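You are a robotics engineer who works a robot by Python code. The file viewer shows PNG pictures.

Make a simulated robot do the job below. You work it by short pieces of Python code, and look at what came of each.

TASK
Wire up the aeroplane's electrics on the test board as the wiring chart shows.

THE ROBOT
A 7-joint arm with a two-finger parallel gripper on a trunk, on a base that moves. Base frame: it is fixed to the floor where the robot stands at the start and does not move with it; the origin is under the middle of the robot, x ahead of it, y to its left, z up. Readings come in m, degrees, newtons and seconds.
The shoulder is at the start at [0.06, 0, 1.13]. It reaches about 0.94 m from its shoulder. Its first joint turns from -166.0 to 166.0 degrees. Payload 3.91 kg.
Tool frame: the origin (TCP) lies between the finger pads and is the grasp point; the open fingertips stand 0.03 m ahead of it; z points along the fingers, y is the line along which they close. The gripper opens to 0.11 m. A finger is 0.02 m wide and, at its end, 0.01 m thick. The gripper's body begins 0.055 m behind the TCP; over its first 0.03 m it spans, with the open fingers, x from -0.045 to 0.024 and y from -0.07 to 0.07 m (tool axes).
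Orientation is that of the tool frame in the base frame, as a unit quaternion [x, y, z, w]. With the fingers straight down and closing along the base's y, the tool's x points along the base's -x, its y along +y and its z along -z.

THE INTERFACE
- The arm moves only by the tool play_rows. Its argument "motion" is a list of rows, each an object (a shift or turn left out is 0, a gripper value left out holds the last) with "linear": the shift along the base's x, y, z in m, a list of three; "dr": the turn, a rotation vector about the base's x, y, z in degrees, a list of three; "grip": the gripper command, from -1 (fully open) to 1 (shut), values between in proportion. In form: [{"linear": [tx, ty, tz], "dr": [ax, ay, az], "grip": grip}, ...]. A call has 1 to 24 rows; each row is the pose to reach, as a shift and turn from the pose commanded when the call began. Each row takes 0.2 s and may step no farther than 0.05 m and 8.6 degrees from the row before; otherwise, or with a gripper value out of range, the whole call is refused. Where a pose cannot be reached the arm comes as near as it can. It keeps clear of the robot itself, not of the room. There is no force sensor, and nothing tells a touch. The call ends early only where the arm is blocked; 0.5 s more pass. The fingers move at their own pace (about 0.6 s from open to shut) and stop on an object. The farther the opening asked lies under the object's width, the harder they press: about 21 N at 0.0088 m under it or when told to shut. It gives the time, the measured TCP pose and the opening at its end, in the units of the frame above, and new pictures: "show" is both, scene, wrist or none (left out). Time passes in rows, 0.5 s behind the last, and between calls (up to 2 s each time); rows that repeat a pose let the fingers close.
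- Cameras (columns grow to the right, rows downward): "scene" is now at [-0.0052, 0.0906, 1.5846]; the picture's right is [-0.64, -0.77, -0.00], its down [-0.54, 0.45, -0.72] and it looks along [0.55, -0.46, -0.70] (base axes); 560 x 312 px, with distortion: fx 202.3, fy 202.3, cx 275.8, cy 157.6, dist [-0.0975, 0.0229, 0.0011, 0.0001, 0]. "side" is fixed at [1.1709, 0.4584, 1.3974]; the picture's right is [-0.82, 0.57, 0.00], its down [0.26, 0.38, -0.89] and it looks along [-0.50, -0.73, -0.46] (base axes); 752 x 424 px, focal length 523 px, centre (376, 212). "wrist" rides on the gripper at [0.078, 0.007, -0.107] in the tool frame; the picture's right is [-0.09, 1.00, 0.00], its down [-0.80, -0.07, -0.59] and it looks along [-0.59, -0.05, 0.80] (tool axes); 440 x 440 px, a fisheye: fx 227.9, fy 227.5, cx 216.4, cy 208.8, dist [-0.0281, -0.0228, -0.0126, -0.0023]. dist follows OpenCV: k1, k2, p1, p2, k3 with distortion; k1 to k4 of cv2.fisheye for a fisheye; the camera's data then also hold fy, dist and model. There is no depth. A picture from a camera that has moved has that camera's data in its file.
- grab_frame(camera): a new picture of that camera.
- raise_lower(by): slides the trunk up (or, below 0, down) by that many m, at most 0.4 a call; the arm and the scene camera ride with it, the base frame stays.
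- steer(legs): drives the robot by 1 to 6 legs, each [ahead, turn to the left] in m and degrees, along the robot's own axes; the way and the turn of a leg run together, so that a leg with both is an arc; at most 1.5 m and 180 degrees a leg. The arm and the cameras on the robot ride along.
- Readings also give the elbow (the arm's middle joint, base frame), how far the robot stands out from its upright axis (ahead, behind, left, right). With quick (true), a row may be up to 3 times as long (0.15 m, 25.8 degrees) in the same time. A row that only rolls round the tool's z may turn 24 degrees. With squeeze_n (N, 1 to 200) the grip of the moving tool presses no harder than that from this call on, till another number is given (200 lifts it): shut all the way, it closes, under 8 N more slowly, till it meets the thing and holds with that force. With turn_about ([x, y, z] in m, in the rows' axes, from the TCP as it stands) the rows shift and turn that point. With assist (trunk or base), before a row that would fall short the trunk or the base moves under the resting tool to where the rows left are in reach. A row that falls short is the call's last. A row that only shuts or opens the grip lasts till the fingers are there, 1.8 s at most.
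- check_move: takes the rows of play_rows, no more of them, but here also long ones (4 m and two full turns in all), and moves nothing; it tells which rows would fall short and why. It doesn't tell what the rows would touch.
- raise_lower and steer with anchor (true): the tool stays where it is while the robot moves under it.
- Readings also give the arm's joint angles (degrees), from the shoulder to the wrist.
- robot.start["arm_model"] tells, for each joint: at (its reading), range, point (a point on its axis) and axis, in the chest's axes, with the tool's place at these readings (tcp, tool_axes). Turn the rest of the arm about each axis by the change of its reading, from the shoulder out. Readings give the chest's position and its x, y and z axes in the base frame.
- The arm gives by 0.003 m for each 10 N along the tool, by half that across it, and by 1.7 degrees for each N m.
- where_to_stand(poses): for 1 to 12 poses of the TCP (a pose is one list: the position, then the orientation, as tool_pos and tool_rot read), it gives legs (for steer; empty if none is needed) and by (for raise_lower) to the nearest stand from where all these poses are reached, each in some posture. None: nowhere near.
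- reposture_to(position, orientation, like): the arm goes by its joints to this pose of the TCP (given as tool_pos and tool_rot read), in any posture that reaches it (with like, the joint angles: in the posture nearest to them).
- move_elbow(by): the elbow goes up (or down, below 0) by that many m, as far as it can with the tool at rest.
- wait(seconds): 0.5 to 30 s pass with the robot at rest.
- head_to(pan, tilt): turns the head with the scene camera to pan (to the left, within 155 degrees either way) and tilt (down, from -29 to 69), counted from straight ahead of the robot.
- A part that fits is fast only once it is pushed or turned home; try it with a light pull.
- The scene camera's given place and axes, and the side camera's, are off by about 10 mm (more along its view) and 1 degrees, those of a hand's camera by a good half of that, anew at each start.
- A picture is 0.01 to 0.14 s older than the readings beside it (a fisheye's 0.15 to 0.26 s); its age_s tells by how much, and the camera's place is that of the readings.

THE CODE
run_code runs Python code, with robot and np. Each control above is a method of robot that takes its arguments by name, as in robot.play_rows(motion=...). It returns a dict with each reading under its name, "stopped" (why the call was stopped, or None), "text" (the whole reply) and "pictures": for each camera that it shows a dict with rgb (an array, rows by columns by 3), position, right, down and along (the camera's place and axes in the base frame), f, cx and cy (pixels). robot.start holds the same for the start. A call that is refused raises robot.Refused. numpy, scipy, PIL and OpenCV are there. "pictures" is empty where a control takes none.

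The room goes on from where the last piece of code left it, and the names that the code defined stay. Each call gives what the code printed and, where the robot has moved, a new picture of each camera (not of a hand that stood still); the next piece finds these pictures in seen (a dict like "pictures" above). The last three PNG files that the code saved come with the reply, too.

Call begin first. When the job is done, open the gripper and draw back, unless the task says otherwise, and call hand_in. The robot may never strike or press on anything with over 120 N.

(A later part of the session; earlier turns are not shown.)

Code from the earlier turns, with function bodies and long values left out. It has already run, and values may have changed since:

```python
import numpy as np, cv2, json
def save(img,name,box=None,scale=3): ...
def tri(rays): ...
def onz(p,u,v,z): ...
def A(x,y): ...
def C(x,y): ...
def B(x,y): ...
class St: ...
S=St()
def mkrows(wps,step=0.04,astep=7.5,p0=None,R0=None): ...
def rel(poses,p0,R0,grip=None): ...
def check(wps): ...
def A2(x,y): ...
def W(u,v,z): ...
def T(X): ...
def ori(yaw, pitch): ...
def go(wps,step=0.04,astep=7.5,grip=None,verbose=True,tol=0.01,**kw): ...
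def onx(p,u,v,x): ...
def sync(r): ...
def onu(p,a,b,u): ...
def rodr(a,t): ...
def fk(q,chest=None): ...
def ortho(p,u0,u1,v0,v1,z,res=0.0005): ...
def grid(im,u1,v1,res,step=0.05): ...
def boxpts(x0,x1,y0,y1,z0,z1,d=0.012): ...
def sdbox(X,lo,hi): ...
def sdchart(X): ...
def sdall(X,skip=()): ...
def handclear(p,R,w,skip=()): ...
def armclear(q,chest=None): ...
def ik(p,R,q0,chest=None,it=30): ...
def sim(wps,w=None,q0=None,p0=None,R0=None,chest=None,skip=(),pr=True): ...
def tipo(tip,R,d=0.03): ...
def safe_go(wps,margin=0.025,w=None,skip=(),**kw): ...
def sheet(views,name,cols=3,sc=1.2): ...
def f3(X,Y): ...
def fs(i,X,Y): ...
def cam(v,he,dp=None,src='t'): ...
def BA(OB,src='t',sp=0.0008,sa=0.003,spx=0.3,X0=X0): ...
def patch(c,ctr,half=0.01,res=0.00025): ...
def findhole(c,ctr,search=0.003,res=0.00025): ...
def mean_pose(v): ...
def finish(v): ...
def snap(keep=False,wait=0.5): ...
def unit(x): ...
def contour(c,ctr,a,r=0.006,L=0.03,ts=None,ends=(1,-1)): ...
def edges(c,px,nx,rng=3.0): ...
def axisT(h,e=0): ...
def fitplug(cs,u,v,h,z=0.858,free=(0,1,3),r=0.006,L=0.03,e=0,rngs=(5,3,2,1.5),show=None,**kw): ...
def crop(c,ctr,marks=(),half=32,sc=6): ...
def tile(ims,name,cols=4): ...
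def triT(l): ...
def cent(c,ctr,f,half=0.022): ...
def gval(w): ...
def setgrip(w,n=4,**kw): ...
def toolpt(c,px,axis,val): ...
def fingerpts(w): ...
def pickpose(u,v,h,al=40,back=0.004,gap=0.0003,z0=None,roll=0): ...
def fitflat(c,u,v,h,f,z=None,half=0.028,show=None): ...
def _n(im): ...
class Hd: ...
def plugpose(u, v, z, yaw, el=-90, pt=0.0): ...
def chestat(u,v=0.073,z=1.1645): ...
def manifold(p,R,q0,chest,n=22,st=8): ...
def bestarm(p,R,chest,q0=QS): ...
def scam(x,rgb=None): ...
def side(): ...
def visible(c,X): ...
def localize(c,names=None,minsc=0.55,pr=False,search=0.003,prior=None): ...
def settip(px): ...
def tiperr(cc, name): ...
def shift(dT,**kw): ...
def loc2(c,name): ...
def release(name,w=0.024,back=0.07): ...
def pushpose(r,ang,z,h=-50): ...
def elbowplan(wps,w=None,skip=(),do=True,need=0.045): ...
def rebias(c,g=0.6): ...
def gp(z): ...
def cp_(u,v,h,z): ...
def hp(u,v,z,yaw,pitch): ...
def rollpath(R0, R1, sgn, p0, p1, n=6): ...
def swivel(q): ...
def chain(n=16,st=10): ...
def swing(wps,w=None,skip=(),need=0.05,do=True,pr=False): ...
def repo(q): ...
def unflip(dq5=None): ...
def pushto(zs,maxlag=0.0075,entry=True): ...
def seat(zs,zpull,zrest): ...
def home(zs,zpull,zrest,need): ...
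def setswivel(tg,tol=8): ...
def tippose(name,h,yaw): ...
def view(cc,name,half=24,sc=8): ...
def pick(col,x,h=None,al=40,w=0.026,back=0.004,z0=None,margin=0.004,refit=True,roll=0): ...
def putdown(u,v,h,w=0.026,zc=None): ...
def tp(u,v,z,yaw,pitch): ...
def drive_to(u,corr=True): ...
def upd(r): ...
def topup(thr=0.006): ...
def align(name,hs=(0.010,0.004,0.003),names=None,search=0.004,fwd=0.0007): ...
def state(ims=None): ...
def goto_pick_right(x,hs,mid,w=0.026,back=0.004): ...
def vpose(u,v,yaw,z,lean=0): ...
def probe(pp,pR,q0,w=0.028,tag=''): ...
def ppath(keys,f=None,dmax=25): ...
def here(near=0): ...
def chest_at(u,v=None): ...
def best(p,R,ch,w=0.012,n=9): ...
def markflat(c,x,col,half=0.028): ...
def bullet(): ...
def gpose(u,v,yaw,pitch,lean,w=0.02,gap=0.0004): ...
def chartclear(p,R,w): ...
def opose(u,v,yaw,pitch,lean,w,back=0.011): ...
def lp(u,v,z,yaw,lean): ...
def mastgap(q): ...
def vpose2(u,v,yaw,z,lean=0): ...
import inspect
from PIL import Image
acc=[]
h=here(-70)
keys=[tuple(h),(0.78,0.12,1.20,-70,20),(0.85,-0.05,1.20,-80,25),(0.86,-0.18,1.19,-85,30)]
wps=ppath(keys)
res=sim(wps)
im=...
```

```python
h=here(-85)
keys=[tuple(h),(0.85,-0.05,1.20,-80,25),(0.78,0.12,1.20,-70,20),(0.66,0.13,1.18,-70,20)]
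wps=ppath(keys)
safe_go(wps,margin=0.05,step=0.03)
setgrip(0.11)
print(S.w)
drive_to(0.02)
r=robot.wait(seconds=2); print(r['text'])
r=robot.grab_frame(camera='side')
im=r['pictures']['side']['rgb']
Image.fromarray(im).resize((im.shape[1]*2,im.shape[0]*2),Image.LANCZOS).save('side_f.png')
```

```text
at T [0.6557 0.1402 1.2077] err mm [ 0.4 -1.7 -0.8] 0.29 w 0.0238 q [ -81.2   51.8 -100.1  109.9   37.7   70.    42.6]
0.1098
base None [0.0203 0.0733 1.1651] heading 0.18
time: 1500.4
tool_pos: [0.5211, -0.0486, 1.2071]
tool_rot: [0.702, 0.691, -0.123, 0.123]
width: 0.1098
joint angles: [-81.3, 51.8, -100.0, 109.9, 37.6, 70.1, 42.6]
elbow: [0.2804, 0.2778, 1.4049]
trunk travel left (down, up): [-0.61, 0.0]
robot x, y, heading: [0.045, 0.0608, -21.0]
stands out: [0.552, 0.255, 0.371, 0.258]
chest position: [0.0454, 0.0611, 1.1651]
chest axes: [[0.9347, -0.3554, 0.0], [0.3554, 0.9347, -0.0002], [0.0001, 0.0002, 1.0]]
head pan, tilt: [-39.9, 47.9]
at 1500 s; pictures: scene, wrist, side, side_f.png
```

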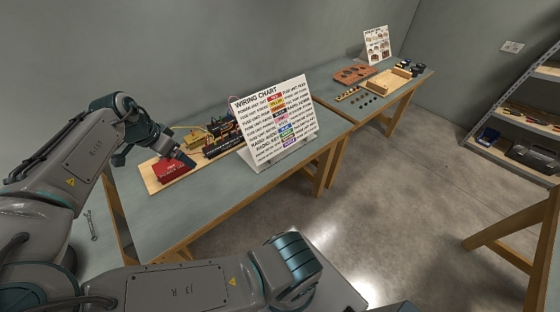

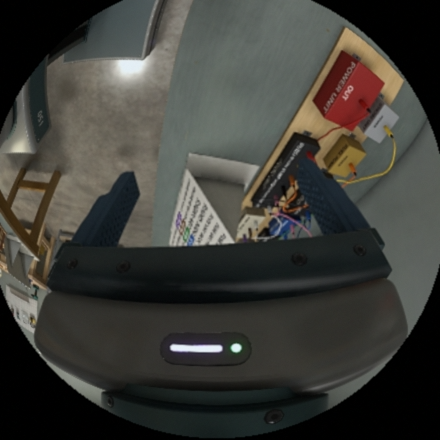

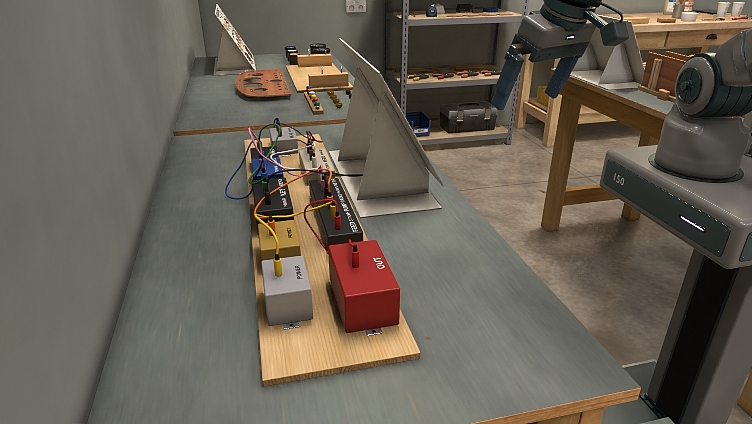

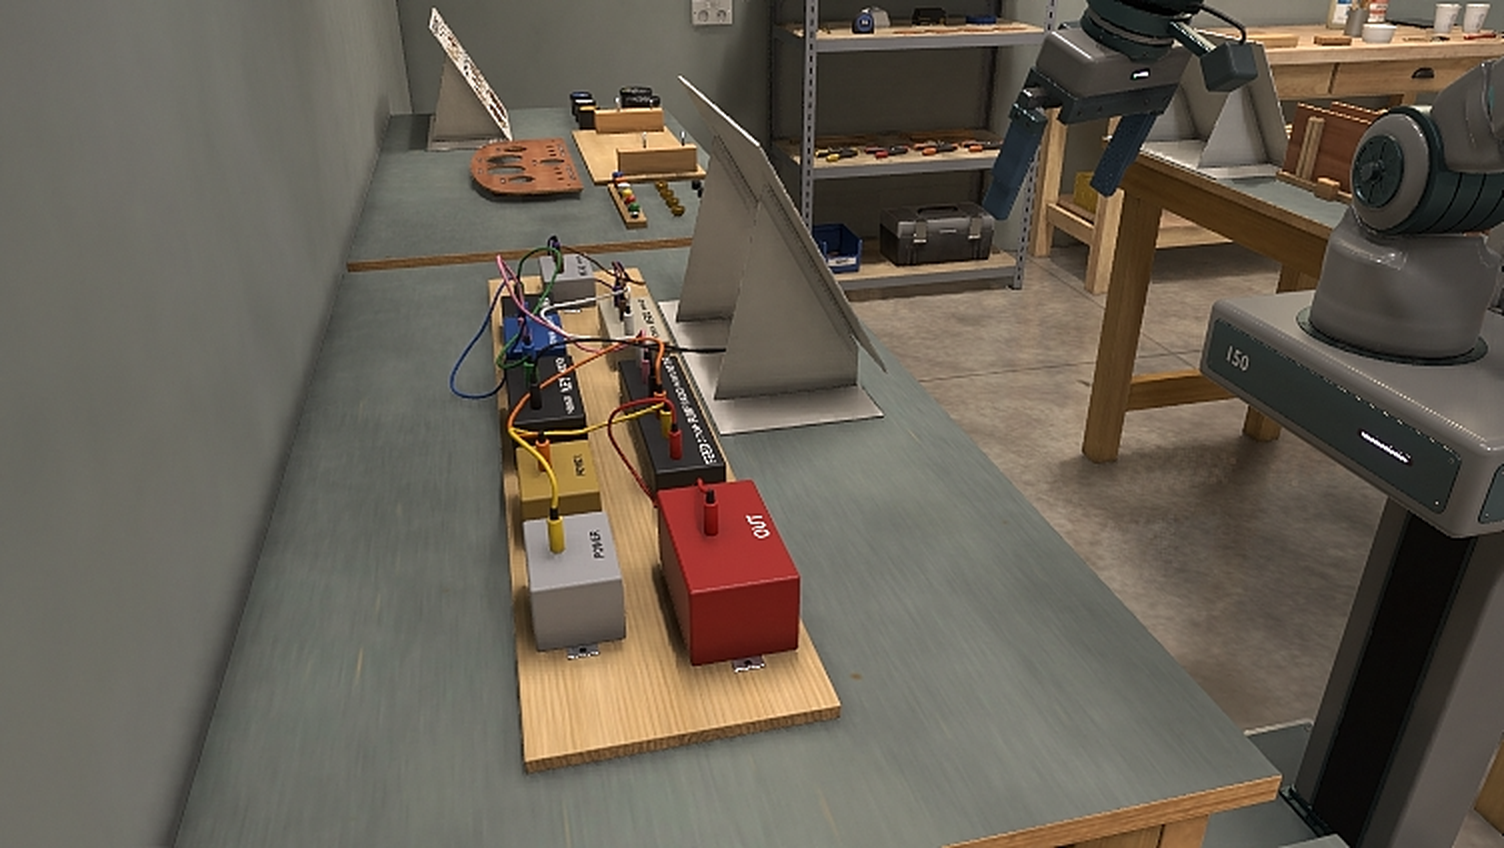

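Request:
hand_in()

```text
Handed in.
```

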